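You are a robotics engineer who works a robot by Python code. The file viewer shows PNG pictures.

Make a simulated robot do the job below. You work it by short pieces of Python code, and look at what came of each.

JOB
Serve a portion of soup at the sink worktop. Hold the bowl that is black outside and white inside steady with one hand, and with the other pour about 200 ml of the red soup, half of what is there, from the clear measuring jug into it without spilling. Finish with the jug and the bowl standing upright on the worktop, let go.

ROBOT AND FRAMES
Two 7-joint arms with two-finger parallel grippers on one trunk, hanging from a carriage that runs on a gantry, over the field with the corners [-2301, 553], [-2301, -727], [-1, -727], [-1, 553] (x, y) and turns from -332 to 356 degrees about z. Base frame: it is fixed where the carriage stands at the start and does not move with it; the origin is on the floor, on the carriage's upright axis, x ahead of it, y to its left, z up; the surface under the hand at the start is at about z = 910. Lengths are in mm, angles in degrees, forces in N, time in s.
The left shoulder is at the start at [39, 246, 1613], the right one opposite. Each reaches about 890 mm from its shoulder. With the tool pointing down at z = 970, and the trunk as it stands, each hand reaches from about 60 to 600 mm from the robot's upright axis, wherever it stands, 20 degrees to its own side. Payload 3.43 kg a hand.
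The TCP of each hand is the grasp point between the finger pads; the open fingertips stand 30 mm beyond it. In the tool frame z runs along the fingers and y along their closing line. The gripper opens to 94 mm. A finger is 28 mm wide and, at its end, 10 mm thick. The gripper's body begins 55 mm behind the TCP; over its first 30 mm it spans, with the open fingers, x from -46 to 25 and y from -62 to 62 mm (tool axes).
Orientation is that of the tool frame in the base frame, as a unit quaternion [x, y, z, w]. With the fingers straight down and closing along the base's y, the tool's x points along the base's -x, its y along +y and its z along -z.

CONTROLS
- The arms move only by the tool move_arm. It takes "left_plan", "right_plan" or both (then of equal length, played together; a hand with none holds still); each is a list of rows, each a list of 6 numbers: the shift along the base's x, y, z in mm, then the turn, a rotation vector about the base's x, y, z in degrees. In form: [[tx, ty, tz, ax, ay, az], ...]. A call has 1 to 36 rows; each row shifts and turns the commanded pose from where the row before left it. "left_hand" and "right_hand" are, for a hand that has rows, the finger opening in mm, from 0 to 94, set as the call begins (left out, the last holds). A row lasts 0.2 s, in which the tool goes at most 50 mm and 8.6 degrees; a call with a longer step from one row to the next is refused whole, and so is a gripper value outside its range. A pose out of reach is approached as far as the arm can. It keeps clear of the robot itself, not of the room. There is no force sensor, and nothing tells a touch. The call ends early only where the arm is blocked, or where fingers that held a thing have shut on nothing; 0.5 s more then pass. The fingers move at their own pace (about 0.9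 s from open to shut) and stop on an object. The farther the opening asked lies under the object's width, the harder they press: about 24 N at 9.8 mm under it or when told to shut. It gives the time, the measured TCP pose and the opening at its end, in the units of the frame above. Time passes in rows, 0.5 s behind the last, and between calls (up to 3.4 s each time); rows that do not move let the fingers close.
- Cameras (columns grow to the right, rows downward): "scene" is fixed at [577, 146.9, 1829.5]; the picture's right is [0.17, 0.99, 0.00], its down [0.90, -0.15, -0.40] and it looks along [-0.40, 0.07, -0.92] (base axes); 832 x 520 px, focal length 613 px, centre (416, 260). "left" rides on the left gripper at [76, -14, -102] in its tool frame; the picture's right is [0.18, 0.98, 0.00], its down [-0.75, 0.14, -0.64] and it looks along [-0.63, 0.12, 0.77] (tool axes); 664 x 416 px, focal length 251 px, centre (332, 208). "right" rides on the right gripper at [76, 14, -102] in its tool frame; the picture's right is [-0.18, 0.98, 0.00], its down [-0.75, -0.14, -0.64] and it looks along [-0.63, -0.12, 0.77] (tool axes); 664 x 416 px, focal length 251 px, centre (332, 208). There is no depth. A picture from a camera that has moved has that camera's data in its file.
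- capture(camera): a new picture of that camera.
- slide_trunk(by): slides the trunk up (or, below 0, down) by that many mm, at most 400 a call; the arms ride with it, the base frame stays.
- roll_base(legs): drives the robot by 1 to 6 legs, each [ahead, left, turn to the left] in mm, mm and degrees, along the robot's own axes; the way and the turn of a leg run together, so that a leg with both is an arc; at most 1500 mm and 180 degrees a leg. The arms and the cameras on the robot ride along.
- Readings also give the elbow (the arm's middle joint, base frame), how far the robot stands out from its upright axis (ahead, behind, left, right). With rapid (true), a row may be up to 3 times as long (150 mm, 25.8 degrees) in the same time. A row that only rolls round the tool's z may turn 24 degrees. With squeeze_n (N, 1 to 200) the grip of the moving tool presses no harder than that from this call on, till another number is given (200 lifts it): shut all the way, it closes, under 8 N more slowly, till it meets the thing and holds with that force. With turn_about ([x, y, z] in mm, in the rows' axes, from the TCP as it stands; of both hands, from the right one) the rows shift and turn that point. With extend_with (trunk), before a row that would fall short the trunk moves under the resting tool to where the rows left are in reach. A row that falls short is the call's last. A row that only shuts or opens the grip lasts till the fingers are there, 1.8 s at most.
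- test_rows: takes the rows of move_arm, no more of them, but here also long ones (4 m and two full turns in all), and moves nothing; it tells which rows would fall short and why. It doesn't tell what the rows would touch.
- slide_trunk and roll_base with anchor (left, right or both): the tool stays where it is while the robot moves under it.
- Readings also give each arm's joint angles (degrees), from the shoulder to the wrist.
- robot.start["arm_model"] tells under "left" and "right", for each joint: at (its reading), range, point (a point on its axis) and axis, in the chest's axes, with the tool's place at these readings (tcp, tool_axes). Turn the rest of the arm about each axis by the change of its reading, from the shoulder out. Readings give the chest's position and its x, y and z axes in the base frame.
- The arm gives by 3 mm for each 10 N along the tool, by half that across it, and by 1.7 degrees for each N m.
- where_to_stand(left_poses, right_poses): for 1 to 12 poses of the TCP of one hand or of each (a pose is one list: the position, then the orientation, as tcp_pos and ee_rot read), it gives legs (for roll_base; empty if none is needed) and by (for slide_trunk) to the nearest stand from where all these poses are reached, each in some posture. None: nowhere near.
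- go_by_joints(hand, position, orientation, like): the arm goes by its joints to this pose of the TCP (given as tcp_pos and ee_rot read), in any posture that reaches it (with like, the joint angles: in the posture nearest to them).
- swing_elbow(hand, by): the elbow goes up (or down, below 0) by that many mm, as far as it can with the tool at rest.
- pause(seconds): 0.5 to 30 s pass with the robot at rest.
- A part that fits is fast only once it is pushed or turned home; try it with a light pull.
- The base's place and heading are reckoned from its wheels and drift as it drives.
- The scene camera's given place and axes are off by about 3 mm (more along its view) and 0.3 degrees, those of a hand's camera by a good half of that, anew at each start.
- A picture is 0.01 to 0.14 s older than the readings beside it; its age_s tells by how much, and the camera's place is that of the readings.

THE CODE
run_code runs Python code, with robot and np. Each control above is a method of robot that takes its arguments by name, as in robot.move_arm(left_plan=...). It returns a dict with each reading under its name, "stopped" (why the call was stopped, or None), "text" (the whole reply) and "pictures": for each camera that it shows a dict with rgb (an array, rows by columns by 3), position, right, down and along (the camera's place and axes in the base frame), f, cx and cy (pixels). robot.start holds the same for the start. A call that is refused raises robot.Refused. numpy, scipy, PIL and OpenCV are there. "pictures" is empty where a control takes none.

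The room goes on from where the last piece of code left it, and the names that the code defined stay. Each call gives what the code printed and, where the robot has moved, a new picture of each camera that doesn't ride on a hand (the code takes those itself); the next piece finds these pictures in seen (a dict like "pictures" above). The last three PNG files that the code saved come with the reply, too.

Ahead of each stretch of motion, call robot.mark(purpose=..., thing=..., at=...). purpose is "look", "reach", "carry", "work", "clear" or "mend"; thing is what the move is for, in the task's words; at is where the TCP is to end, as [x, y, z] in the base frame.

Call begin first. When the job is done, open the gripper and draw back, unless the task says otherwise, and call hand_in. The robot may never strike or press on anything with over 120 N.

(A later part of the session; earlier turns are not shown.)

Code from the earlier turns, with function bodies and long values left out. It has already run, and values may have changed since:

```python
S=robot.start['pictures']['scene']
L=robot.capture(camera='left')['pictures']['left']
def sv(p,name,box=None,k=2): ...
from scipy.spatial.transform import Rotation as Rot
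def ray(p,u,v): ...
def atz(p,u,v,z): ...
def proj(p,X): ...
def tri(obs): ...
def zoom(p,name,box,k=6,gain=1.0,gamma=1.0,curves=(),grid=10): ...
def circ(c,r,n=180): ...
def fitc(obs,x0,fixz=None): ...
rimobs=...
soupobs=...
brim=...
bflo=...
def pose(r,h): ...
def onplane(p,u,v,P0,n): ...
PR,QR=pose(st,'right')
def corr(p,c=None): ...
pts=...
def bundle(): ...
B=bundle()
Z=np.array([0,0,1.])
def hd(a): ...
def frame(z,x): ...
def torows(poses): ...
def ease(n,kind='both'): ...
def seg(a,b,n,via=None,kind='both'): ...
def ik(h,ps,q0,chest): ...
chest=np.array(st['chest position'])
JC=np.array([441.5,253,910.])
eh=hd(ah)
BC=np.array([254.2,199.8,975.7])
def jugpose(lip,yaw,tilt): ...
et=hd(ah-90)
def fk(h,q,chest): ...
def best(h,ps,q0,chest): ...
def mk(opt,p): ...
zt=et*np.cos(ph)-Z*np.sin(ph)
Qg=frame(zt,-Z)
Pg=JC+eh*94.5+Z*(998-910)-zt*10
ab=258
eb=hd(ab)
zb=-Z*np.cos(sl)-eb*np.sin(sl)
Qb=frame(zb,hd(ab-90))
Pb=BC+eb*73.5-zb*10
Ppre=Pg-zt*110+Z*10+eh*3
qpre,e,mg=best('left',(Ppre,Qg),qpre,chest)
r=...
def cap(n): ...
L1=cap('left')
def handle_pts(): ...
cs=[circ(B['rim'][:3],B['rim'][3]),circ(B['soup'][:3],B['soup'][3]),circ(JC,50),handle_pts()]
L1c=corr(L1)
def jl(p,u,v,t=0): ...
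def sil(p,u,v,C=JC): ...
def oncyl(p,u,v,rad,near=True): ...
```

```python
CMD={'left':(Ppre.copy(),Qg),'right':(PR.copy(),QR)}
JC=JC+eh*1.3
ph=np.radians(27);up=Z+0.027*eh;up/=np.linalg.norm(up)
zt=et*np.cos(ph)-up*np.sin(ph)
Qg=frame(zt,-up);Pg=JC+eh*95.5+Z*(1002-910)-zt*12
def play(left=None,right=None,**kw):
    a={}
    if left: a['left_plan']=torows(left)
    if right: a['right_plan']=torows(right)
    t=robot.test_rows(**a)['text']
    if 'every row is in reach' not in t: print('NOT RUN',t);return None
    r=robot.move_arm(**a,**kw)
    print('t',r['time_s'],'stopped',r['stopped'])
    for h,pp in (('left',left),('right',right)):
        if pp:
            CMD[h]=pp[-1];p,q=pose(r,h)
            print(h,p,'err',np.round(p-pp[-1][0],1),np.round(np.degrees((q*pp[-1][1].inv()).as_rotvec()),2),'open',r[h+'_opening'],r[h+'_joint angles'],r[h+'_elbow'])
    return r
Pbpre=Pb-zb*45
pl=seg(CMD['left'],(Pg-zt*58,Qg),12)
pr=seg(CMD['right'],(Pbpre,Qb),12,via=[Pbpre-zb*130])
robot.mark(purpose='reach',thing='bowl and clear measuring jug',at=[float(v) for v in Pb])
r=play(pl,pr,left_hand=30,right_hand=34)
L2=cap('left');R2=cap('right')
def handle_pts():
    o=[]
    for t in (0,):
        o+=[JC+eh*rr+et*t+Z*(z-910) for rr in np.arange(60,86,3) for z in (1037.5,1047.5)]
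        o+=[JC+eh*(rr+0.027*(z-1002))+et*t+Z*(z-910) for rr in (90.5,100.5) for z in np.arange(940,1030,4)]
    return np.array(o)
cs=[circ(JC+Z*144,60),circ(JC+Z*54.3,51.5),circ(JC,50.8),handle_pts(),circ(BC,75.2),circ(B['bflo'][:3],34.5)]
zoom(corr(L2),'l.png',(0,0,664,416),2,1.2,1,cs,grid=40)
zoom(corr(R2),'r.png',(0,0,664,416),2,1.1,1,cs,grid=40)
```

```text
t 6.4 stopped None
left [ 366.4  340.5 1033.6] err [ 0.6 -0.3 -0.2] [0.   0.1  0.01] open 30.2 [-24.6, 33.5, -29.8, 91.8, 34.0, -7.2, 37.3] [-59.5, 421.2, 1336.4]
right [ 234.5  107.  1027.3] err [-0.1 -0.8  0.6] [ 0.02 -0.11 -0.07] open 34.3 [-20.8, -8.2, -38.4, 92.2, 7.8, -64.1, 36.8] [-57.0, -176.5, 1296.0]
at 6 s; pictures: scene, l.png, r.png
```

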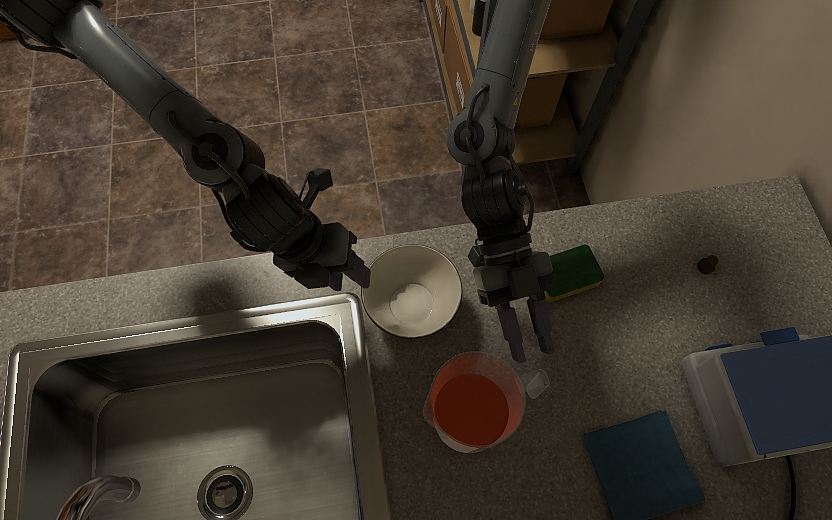

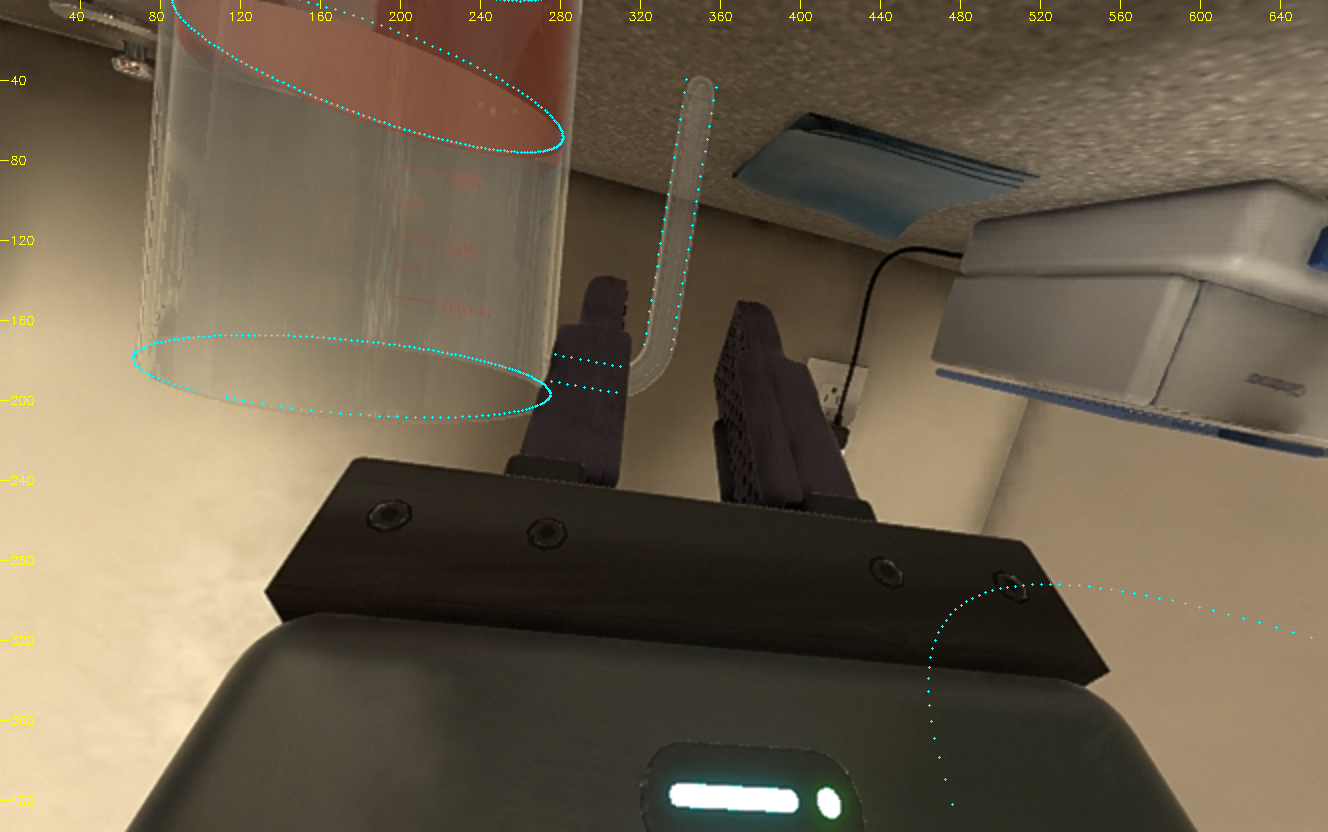

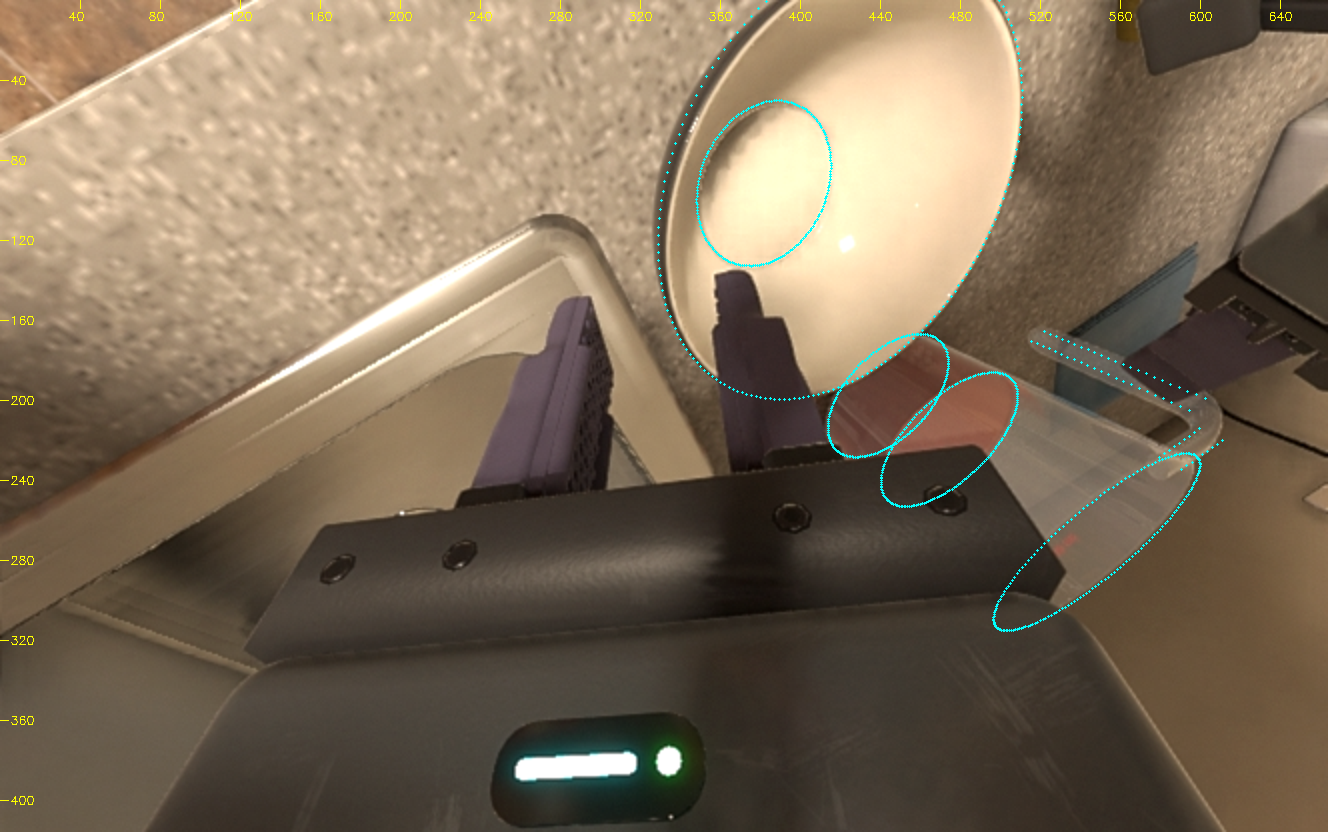

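```python
zoom(corr(R2),'r.png',(315,0,525,210),5.5,1.0,1.6,grid=10)
zoom(corr(R2),'r2.png',(400,140,664,320),5,1.4,1,grid=10)
print(corr(R2)['position'])
```

```text
[ 155.66034984   97.89428775 1127.162273  ]
at 6 s; pictures: r.png, r2.png
```

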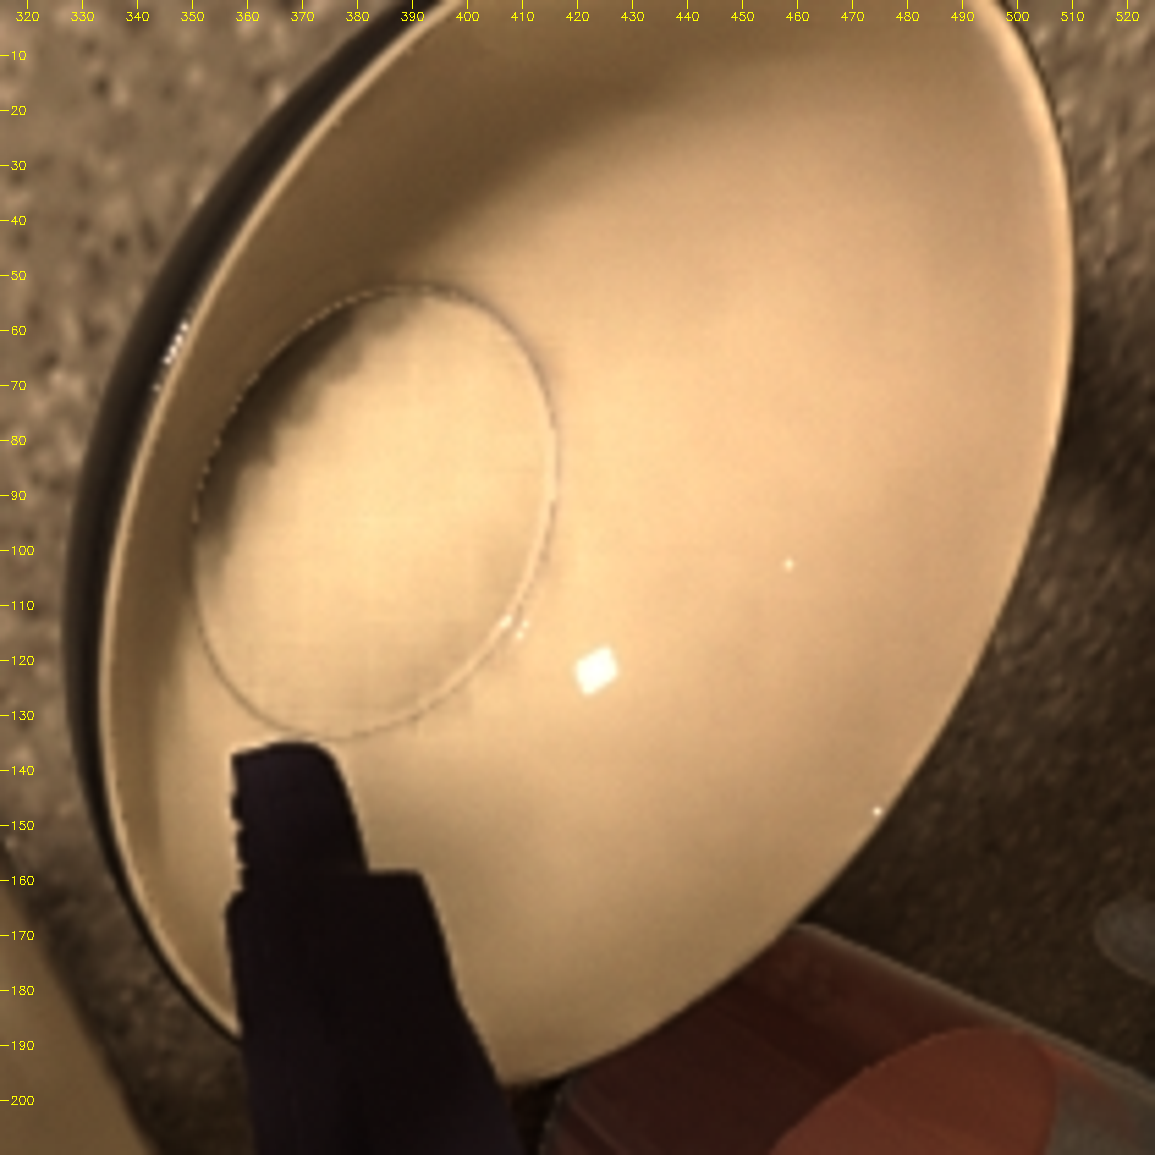

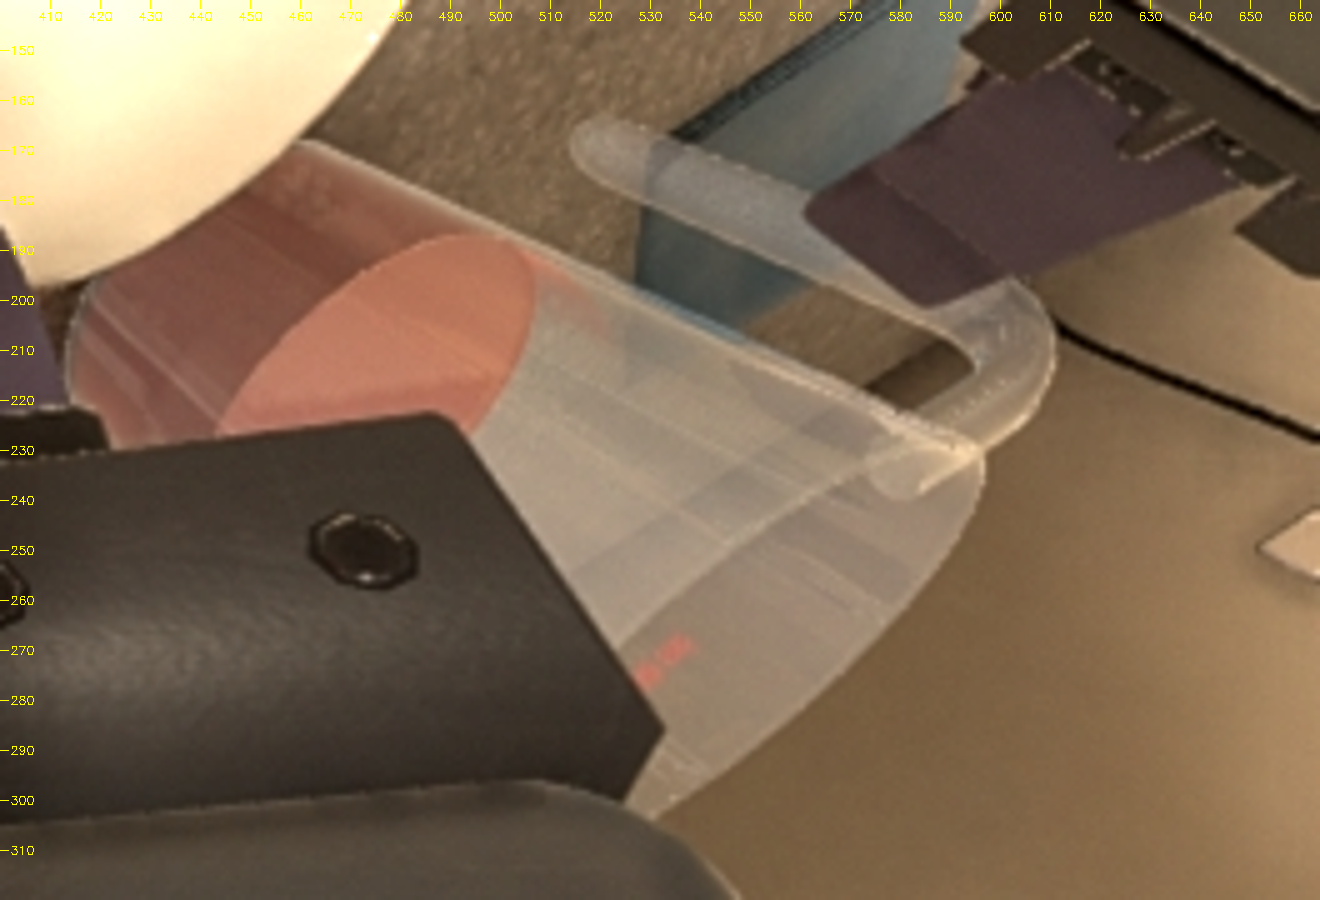

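```python
brim.append((R2,[(497,1),(506.5,20),(510.7,48),(508,80),(499,110),(483,141),(462,166),(440,184),(415,196.5),(358,190),(343,173),(333.5,155)]))
bflo.append((R2,[(390,51.7),(405,57),(414,70),(416.5,86),(412,108),(402,122),(388,131.7),(375,134.3),(359,128),(350.7,112),(350.5,94),(357,75),(370,60)]))
rimobs.append((R2,[(597,237),(591,250),(577,265.5),(560,281),(540,297)]))
rimobs.append((L1,[(140,147),(160,154.5),(190,160.5),(260,165.7),(280,163.5)]))
soupobs.append((R2,[(495,186.8),(507,197),(504,212),(480,190),(465,201),(450,217)]))
soupobs.append((L1,[(226,13),(260,26),(280,38),(289.3,47),(275,53.5),(250,50.5),(226,45.5),(190,34),(160,21)]))
pts['hend']=[(L1,346,21),(L2,350,41),(R2,519,168.5),(S,531,392),(L,306,157)]
B=bundle()
R2c=corr(R2)
BC=B['brim'][:3].copy()
for u,v in [(340,55),(329,88),(326.3,115),(362,20)]:
    print([round(float(np.hypot(*(atz(R2c,u,v,z)-BC)[:2])),1) for z in (975,970,965,960,955,950)])
print('white edge',[round(float(np.hypot(*(atz(R2c,u,v,BC[2]+1.5)-BC)[:2])),1) for u,v in [(350,57),(337,90),(333,125),(372,20)]])
print('JC',JC,'hend',(B['hend']-JC)@eh,(B['hend']-JC)@et)
for pp,q in ((corr(L1),[(331,95),(343,97)]),(corr(L2),[(331.5,110),(346.5,112)])): print([jl(pp,u,v) for u,v in q])
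```

```text
scene [ 1.8   2.15  2.41  0.04  0.2  -0.05]
left [-2.91 -0.12  2.88 -0.    0.07 -0.17]
right [ 0.29  1.08 -1.77 -0.14 -0.22 -0.01]
pawn [268.9 684.6 933.5]
cl1 [493.  413.9 911.3]
cl2 [480.4 543.2 907.9]
cl3 [620.4 426.2 908.8]
sp1 [227.2 402.7 939.1]
sp2 [210.8 493.1 933.8]
sp3 [271.3 504.4 933.8]
sp4 [286.7 413.  940.2]
tab1 [ 412.5  660.3 1016.5]
tab2 [ 413.   709.6 1016.5]
spout [ 450.3  181.7 1056.1]
hend [426.4 345.  941.6]
rim [ 441.3  253.3 1054.9   59.4]
soup [441.2 253.1 965.6  51.6]
brim [255.3 199.7 978.1  74.7]
bflo [255.3 199.7 919.5  34.5]
rms 0.6927415440528836
[78.1, 76.0, 74.0, 71.9, 69.9, 67.9]
[77.8, 75.7, 73.6, 71.5, 69.4, 67.4]
[76.9, 75.0, 73.1, 71.2, 69.3, 67.5]
[77.6, 75.9, 74.2, 72.6, 71.1, 69.6]
white edge [74.1, 74.5, 73.9, 75.0]
JC [441.31458239 254.2867091  910.        ] hend 91.95917642895465 -1.8283833347832719
[array([ 89.2, 994.3]), array([ 99.5, 993.9])]
[array([ 88.6, 985.4]), array([ 99.2, 984.5])]
at 6 s; pictures: none, as the robot has not moved
```

```python
Pg=JC+eh*95+Z*(1003-910)-zt*12
sl=np.radians(12);zb=-Z*np.cos(sl)-eb*np.sin(sl)
Qb=frame(zb,hd(ab-90));Pb=np.r_[BC[:2],968]+eb*70.6-zb*21
pl=seg(CMD['left'],(Pg,Qg),7);pr=seg(CMD['right'],(Pb,Qb),7)
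robot.mark(purpose='reach',thing='bowl and clear measuring jug',at=[float(v) for v in Pb])
r=play(pl,pr)
L3=cap('left');R3=cap('right')
JC2=np.r_[B['rim'][:2],910.]
def jugcs(): return [circ(JC2+Z*145,59.5),circ(JC2+Z*55.5,51.5),circ(JC2,50.8),handle_pts()-eh*0.8]
bcs=[circ(BC,74.7),circ(B['bflo'][:3],34.5)]
zoom(corr(L3),'l.png',(0,0,664,416),2,1.2,1,jugcs(),grid=40)
zoom(corr(R3),'r.png',(0,0,664,416),2,1.0,1,bcs,grid=40)
```

```text
t 8.2 stopped None
left [ 417.4  347.1 1008.6] err [0.2 0.2 0.2] [0.   0.1  0.01] open 30.2 [-15.4, 30.5, -30.6, 81.4, 29.7, -6.0, 39.4] [-13.8, 401.8, 1316.3]
right [239.2 125.3 990.8] err [-0.5 -1.1  2.3] [ 0.08 -0.35 -0.15] open 34.3 [-9.3, -8.4, -49.7, 77.7, 16.9, -66.3, 43.8] [6.4, -171.6, 1282.4]
at 8 s; pictures: scene, l.png, r.png
```

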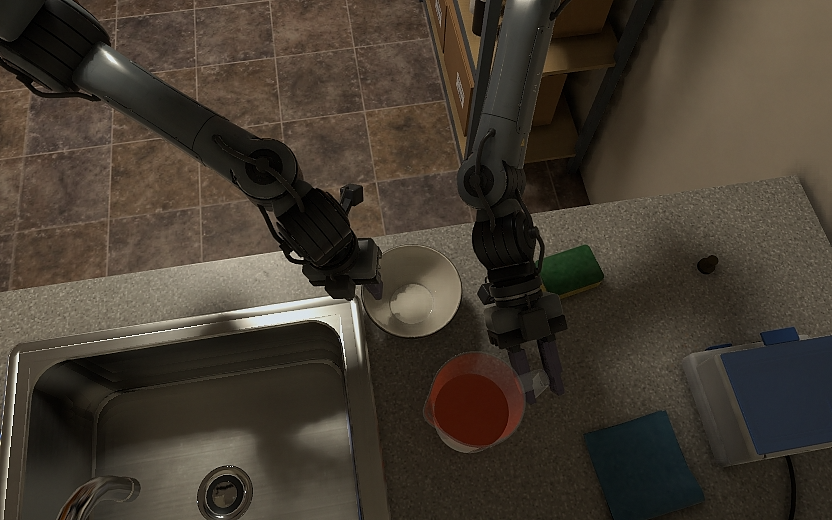

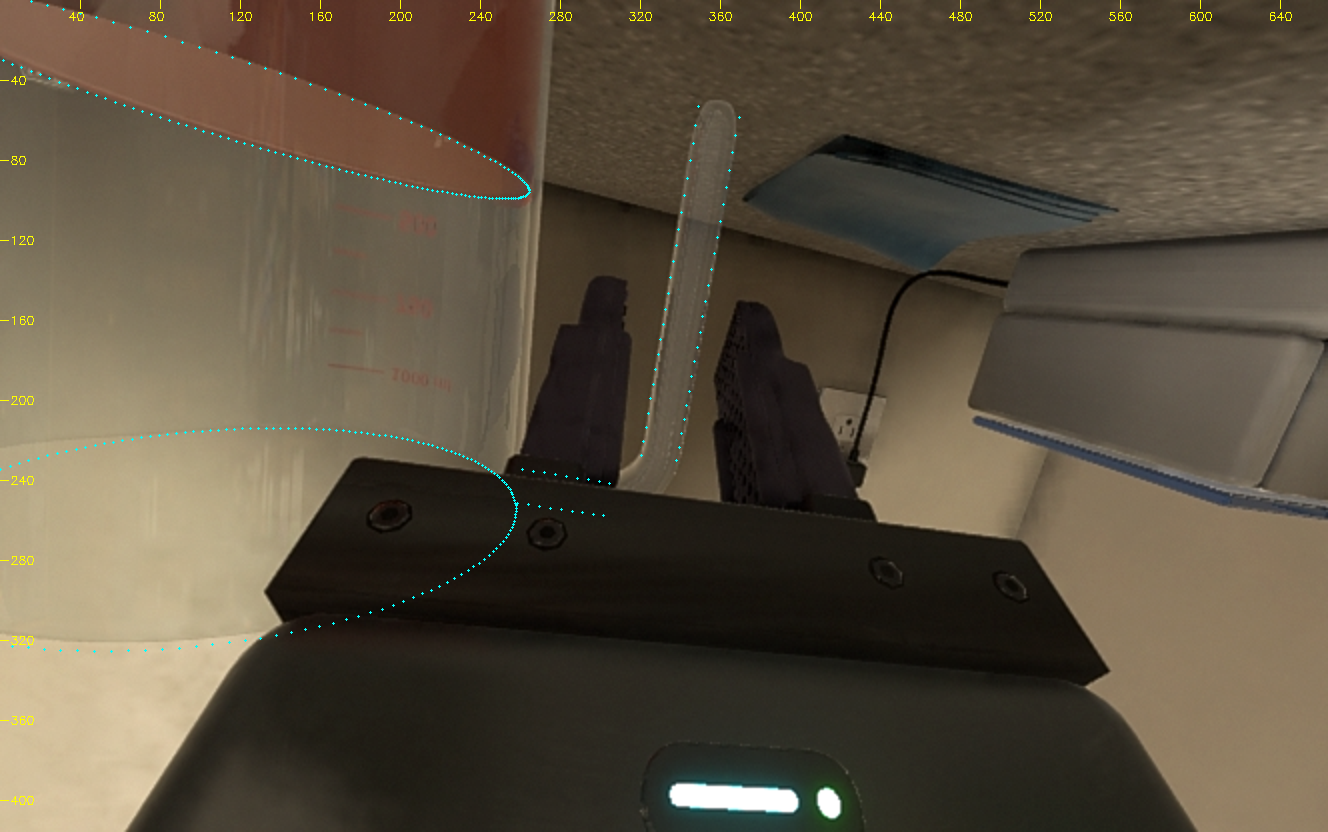

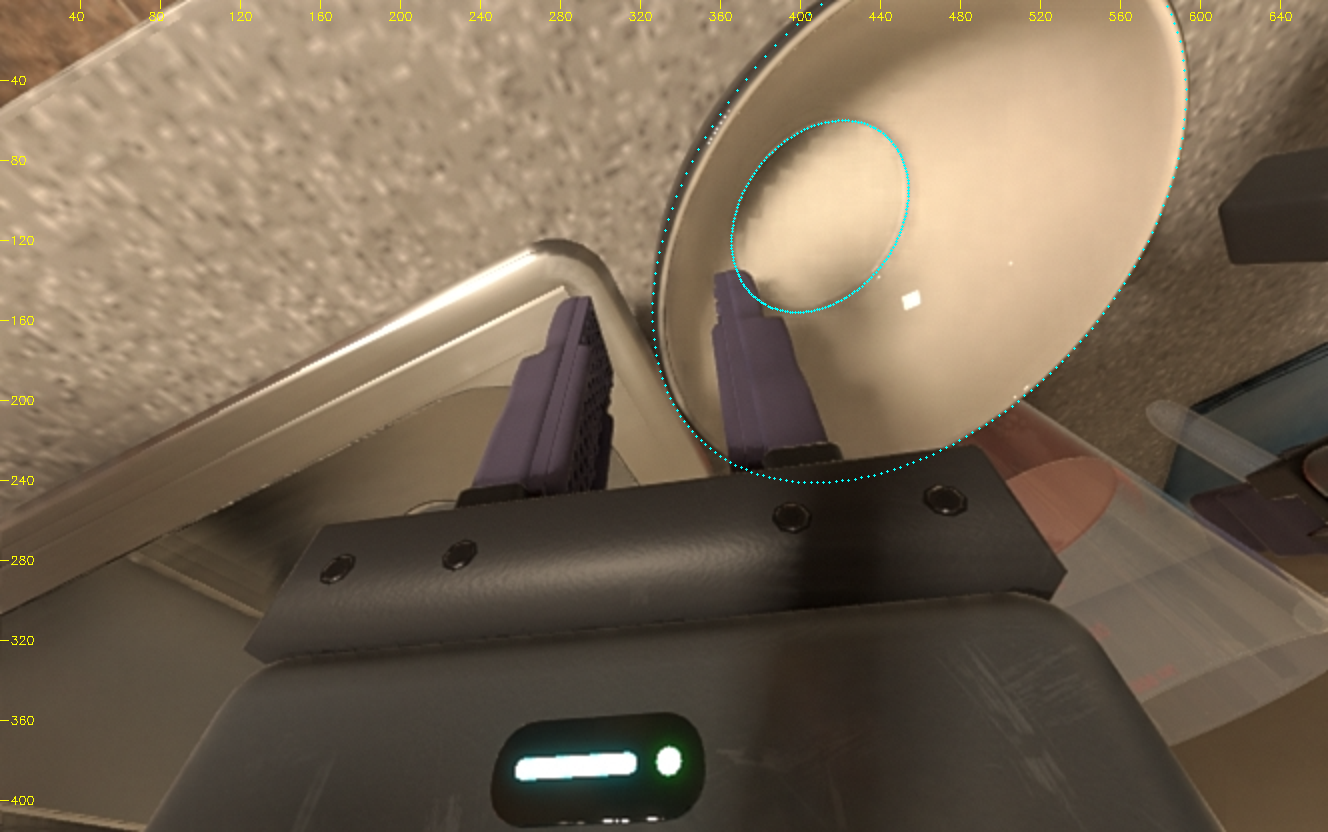

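```python
pl=seg(CMD['left'],CMD['left'],3);pr=seg(CMD['right'],(CMD['right'][0]+[0.3,0.8,-1.5],Qb),3)
r=play(pl,pr,left_hand=0,right_hand=1)
G=pose(r,'left');GR=pose(r,'right')
L4=cap('left');R4=cap('right')
zoom(corr(L4),'l.png',(0,0,664,416),2,1.2,1,jugcs(),grid=40)
zoom(corr(R4),'r.png',(0,0,664,416),2,1.0,1,bcs,grid=40)
```

```text
t 9.5 stopped None
left [ 417.4  347.2 1008.5] err [0.2 0.3 0.1] [-0.05 -0.    0.1 ] open 13.8 [-15.5, 30.5, -30.6, 81.4, 29.7, -6.0, 39.4] [-13.8, 401.8, 1316.3]
right [240.5 125.8 989.6] err [ 0.5 -1.4  2.6] [ 0.89 -0.42 -0.27] open 5.8 [-9.9, -8.6, -48.7, 78.0, 16.0, -65.6, 43.6] [2.7, -173.4, 1283.5]
at 10 s; pictures: scene, l.png, r.png
```

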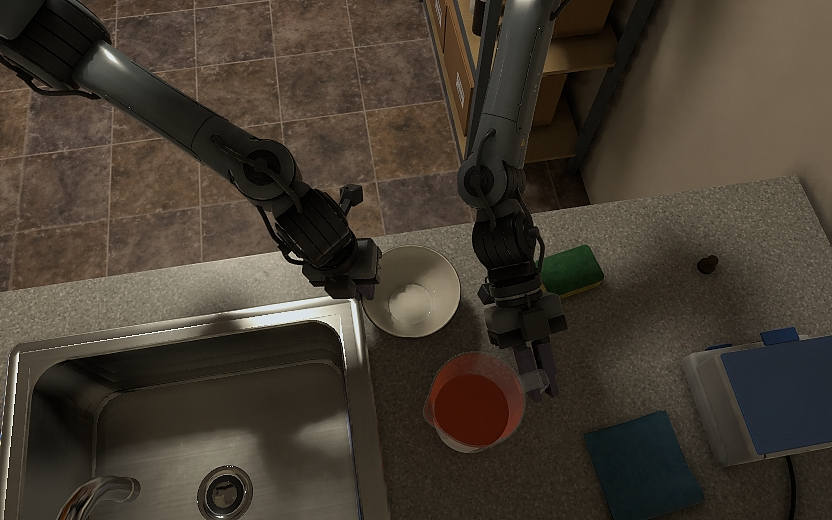

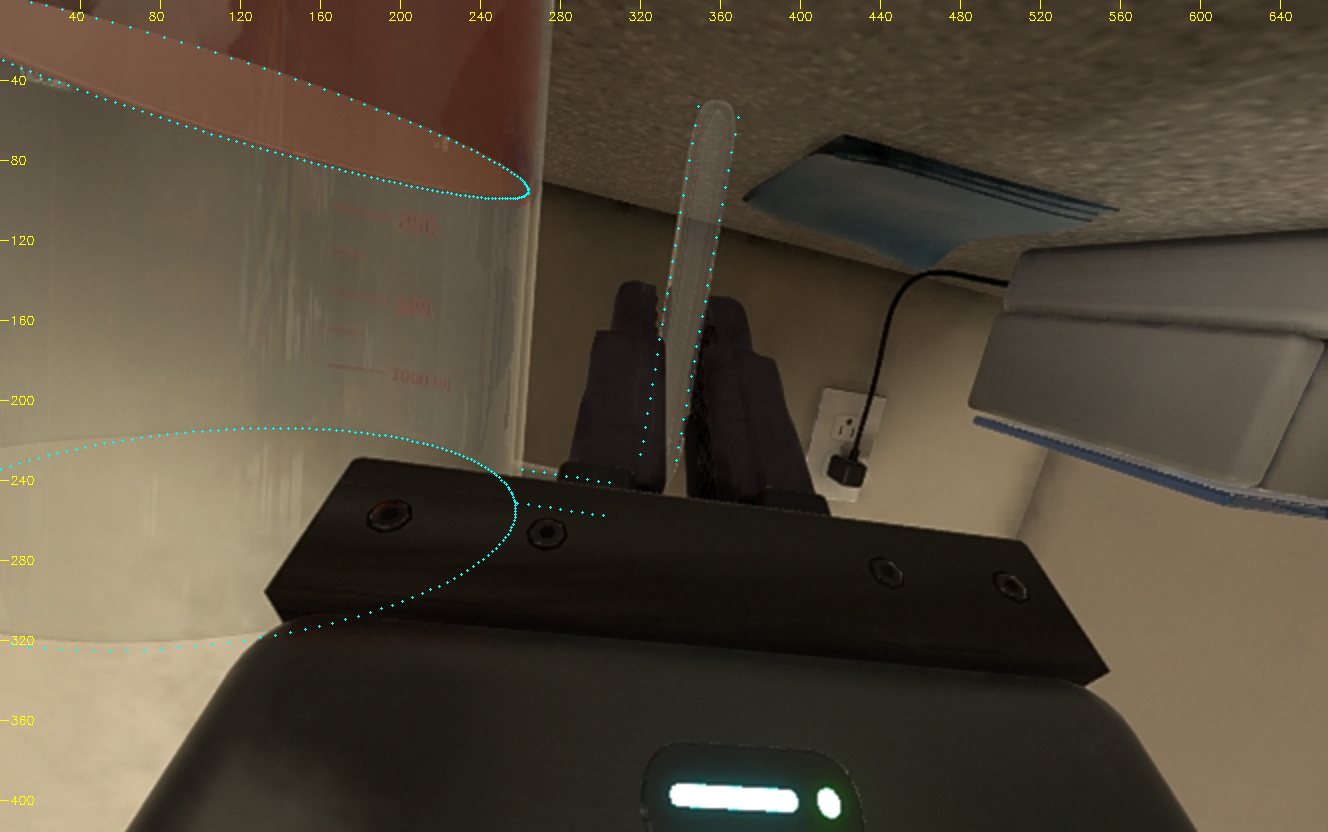

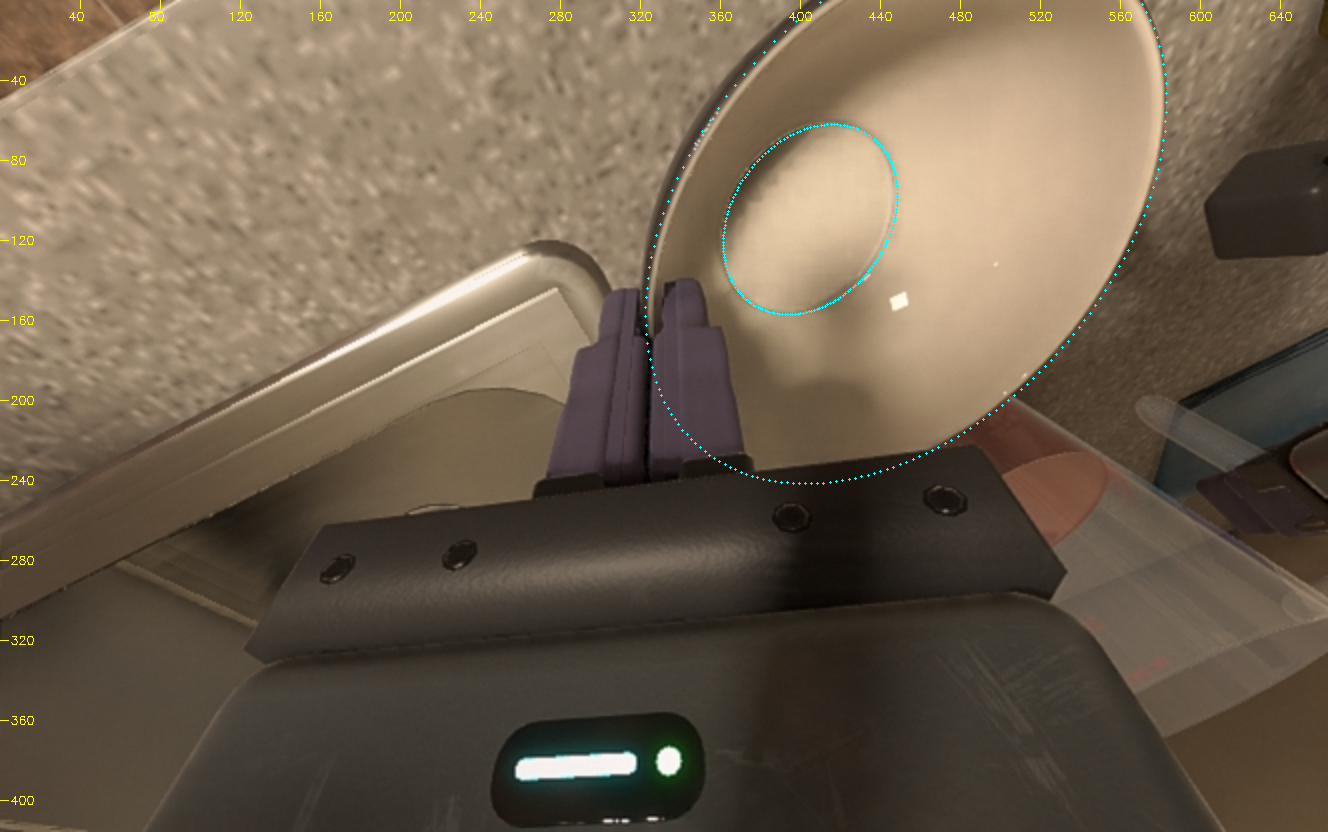

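```python
lip0=JC2-eh*71.5+Z*144
def jugpose(lip,yaw,tilt):
    Rr=Rot.from_rotvec(Z*np.radians(yaw))*Rot.from_rotvec(np.cross(Z,-eh)*np.radians(tilt))
    return lip+Rr.apply(Pg-lip0),Rr*Qg
def carried(X,ps): return ps[0]+(ps[1]*G[1].inv()).apply(X-G[0])
g=np.mgrid[-62:62:1.5,-62:62:1.5,3.5:144:1.].reshape(3,-1).T+[0.25,0.25,0.5]
g=g[np.hypot(g[:,0],g[:,1])<51.5+0.064*(g[:,2]-55)];dv=2.25e-3
print('start ml',(g[:,2]<55.3).sum()*dv)
def holds(t,lr=69.5,lh=144):
    t=np.radians(t);return ((g[:,2]-lh)*np.cos(t)-(g[:,0]-lr)*np.sin(t)<0).sum()*dv
for t in range(54,80,2): print(t,round(holds(t)),round(holds(t,55.8,122)),round(holds(t,55,110)))
pl=seg(CMD['left'],jugpose(lip0+Z*45,0,0),6)
robot.mark(purpose='carry',thing='clear measuring jug',at=[float(v) for v in pl[-1][0]])
r=play(pl)
L5=cap('left');R5=cap('right');ps=pose(r,'left')
zoom(corr(L5),'l.png',(0,0,664,416),2,1.2,1,[carried(c,ps) for c in jugcs()],grid=40)
zoom(corr(R5),'r.png',(0,0,664,416),2,1.0,1,bcs,grid=40)
```

```text
start ml 406.40849999999995
54 379 355 280
56 333 321 252
58 289 289 225
60 247 257 201
62 209 228 177
64 172 199 155
66 139 172 134
68 108 147 114
70 81 124 95
72 56 101 78
74 36 81 62
76 19 62 47
78 8 45 35
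t 11.2 stopped None
left [ 417.9  347.6 1053. ] err [ 0.7  0.7 -0.4] [ 0.21  0.27 -0.13] open 14.0 [-19.3, 34.7, -28.6, 92.2, 29.8, -12.4, 37.9] [-31.0, 426.2, 1333.7]
at 11 s; pictures: scene, l.png, r.png
```

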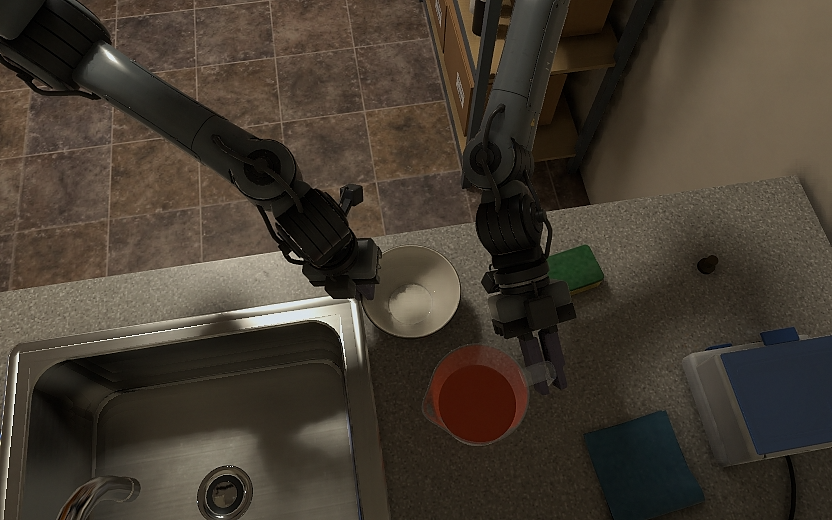

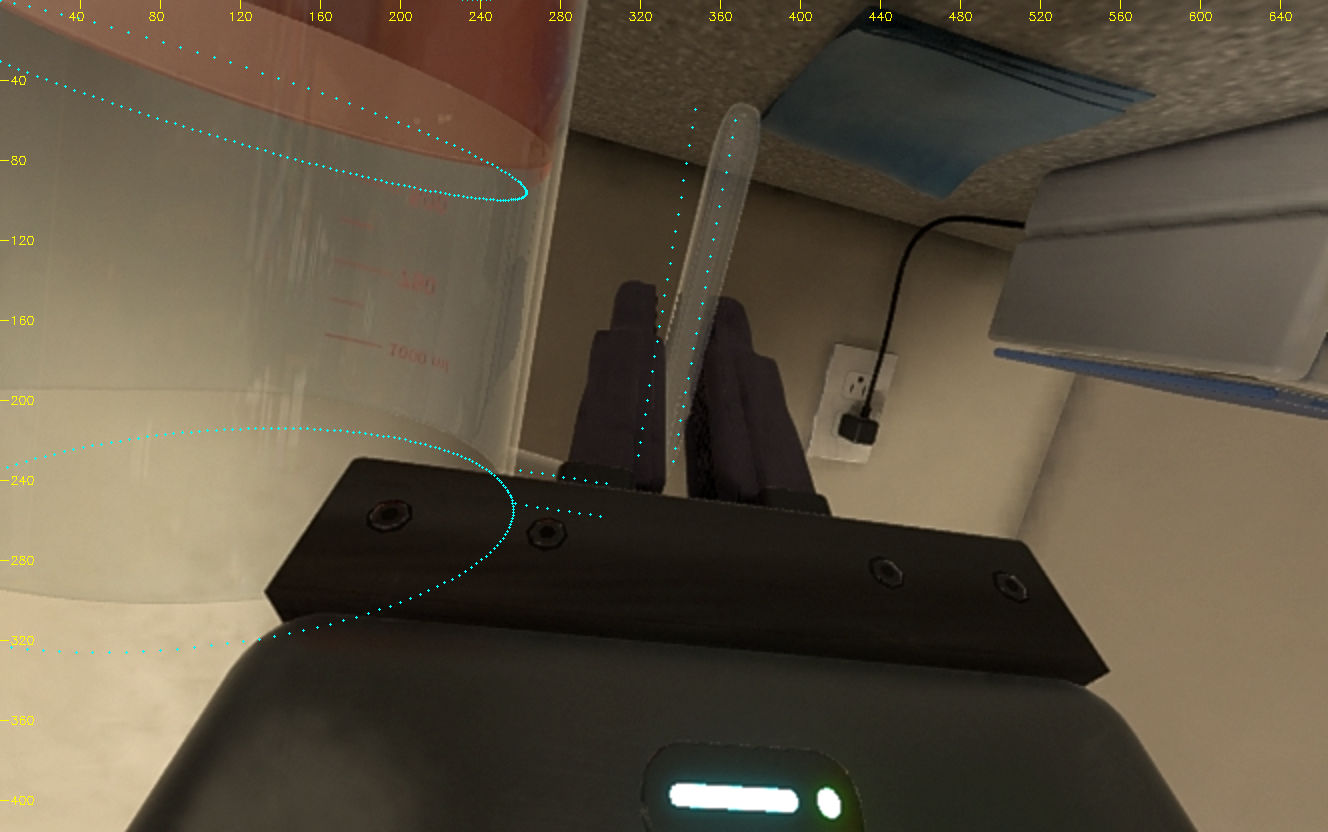

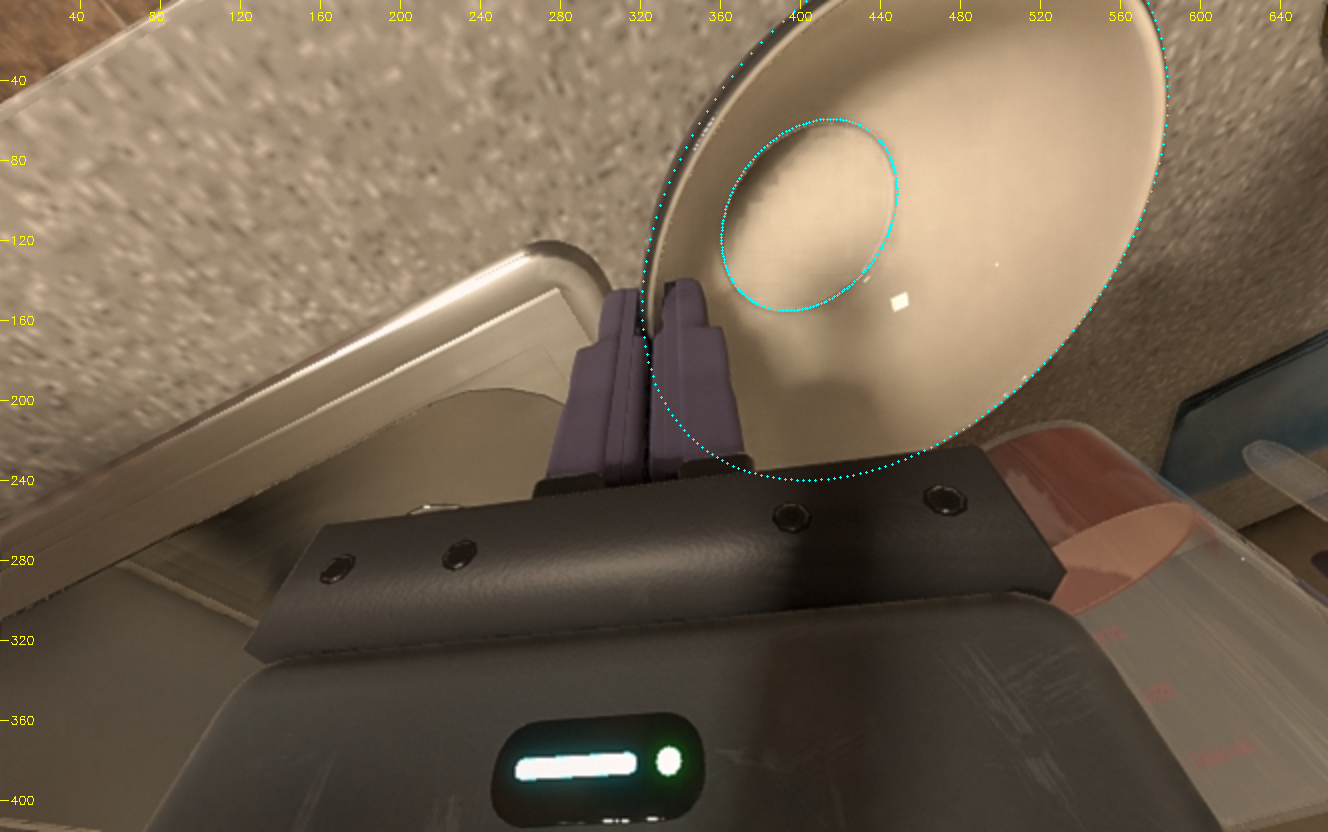

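```python
c=robot.capture(camera='left');print(c['text'][:300])
L6=cap('left');S6=cap('scene');R6=cap('right')
zoom(L4,'l0.png',(0,30,400,340),3.2,1.8,1.2,grid=20)
zoom(L6,'l.png',(0,30,400,340),3.2,1.8,1.2,grid=20)
zoom(corr(S6),'s.png',(410,330,580,460),7,1.5,0.8)
```

```text
taken
at 11 s; pictures: l0.png, l.png, s.png
```

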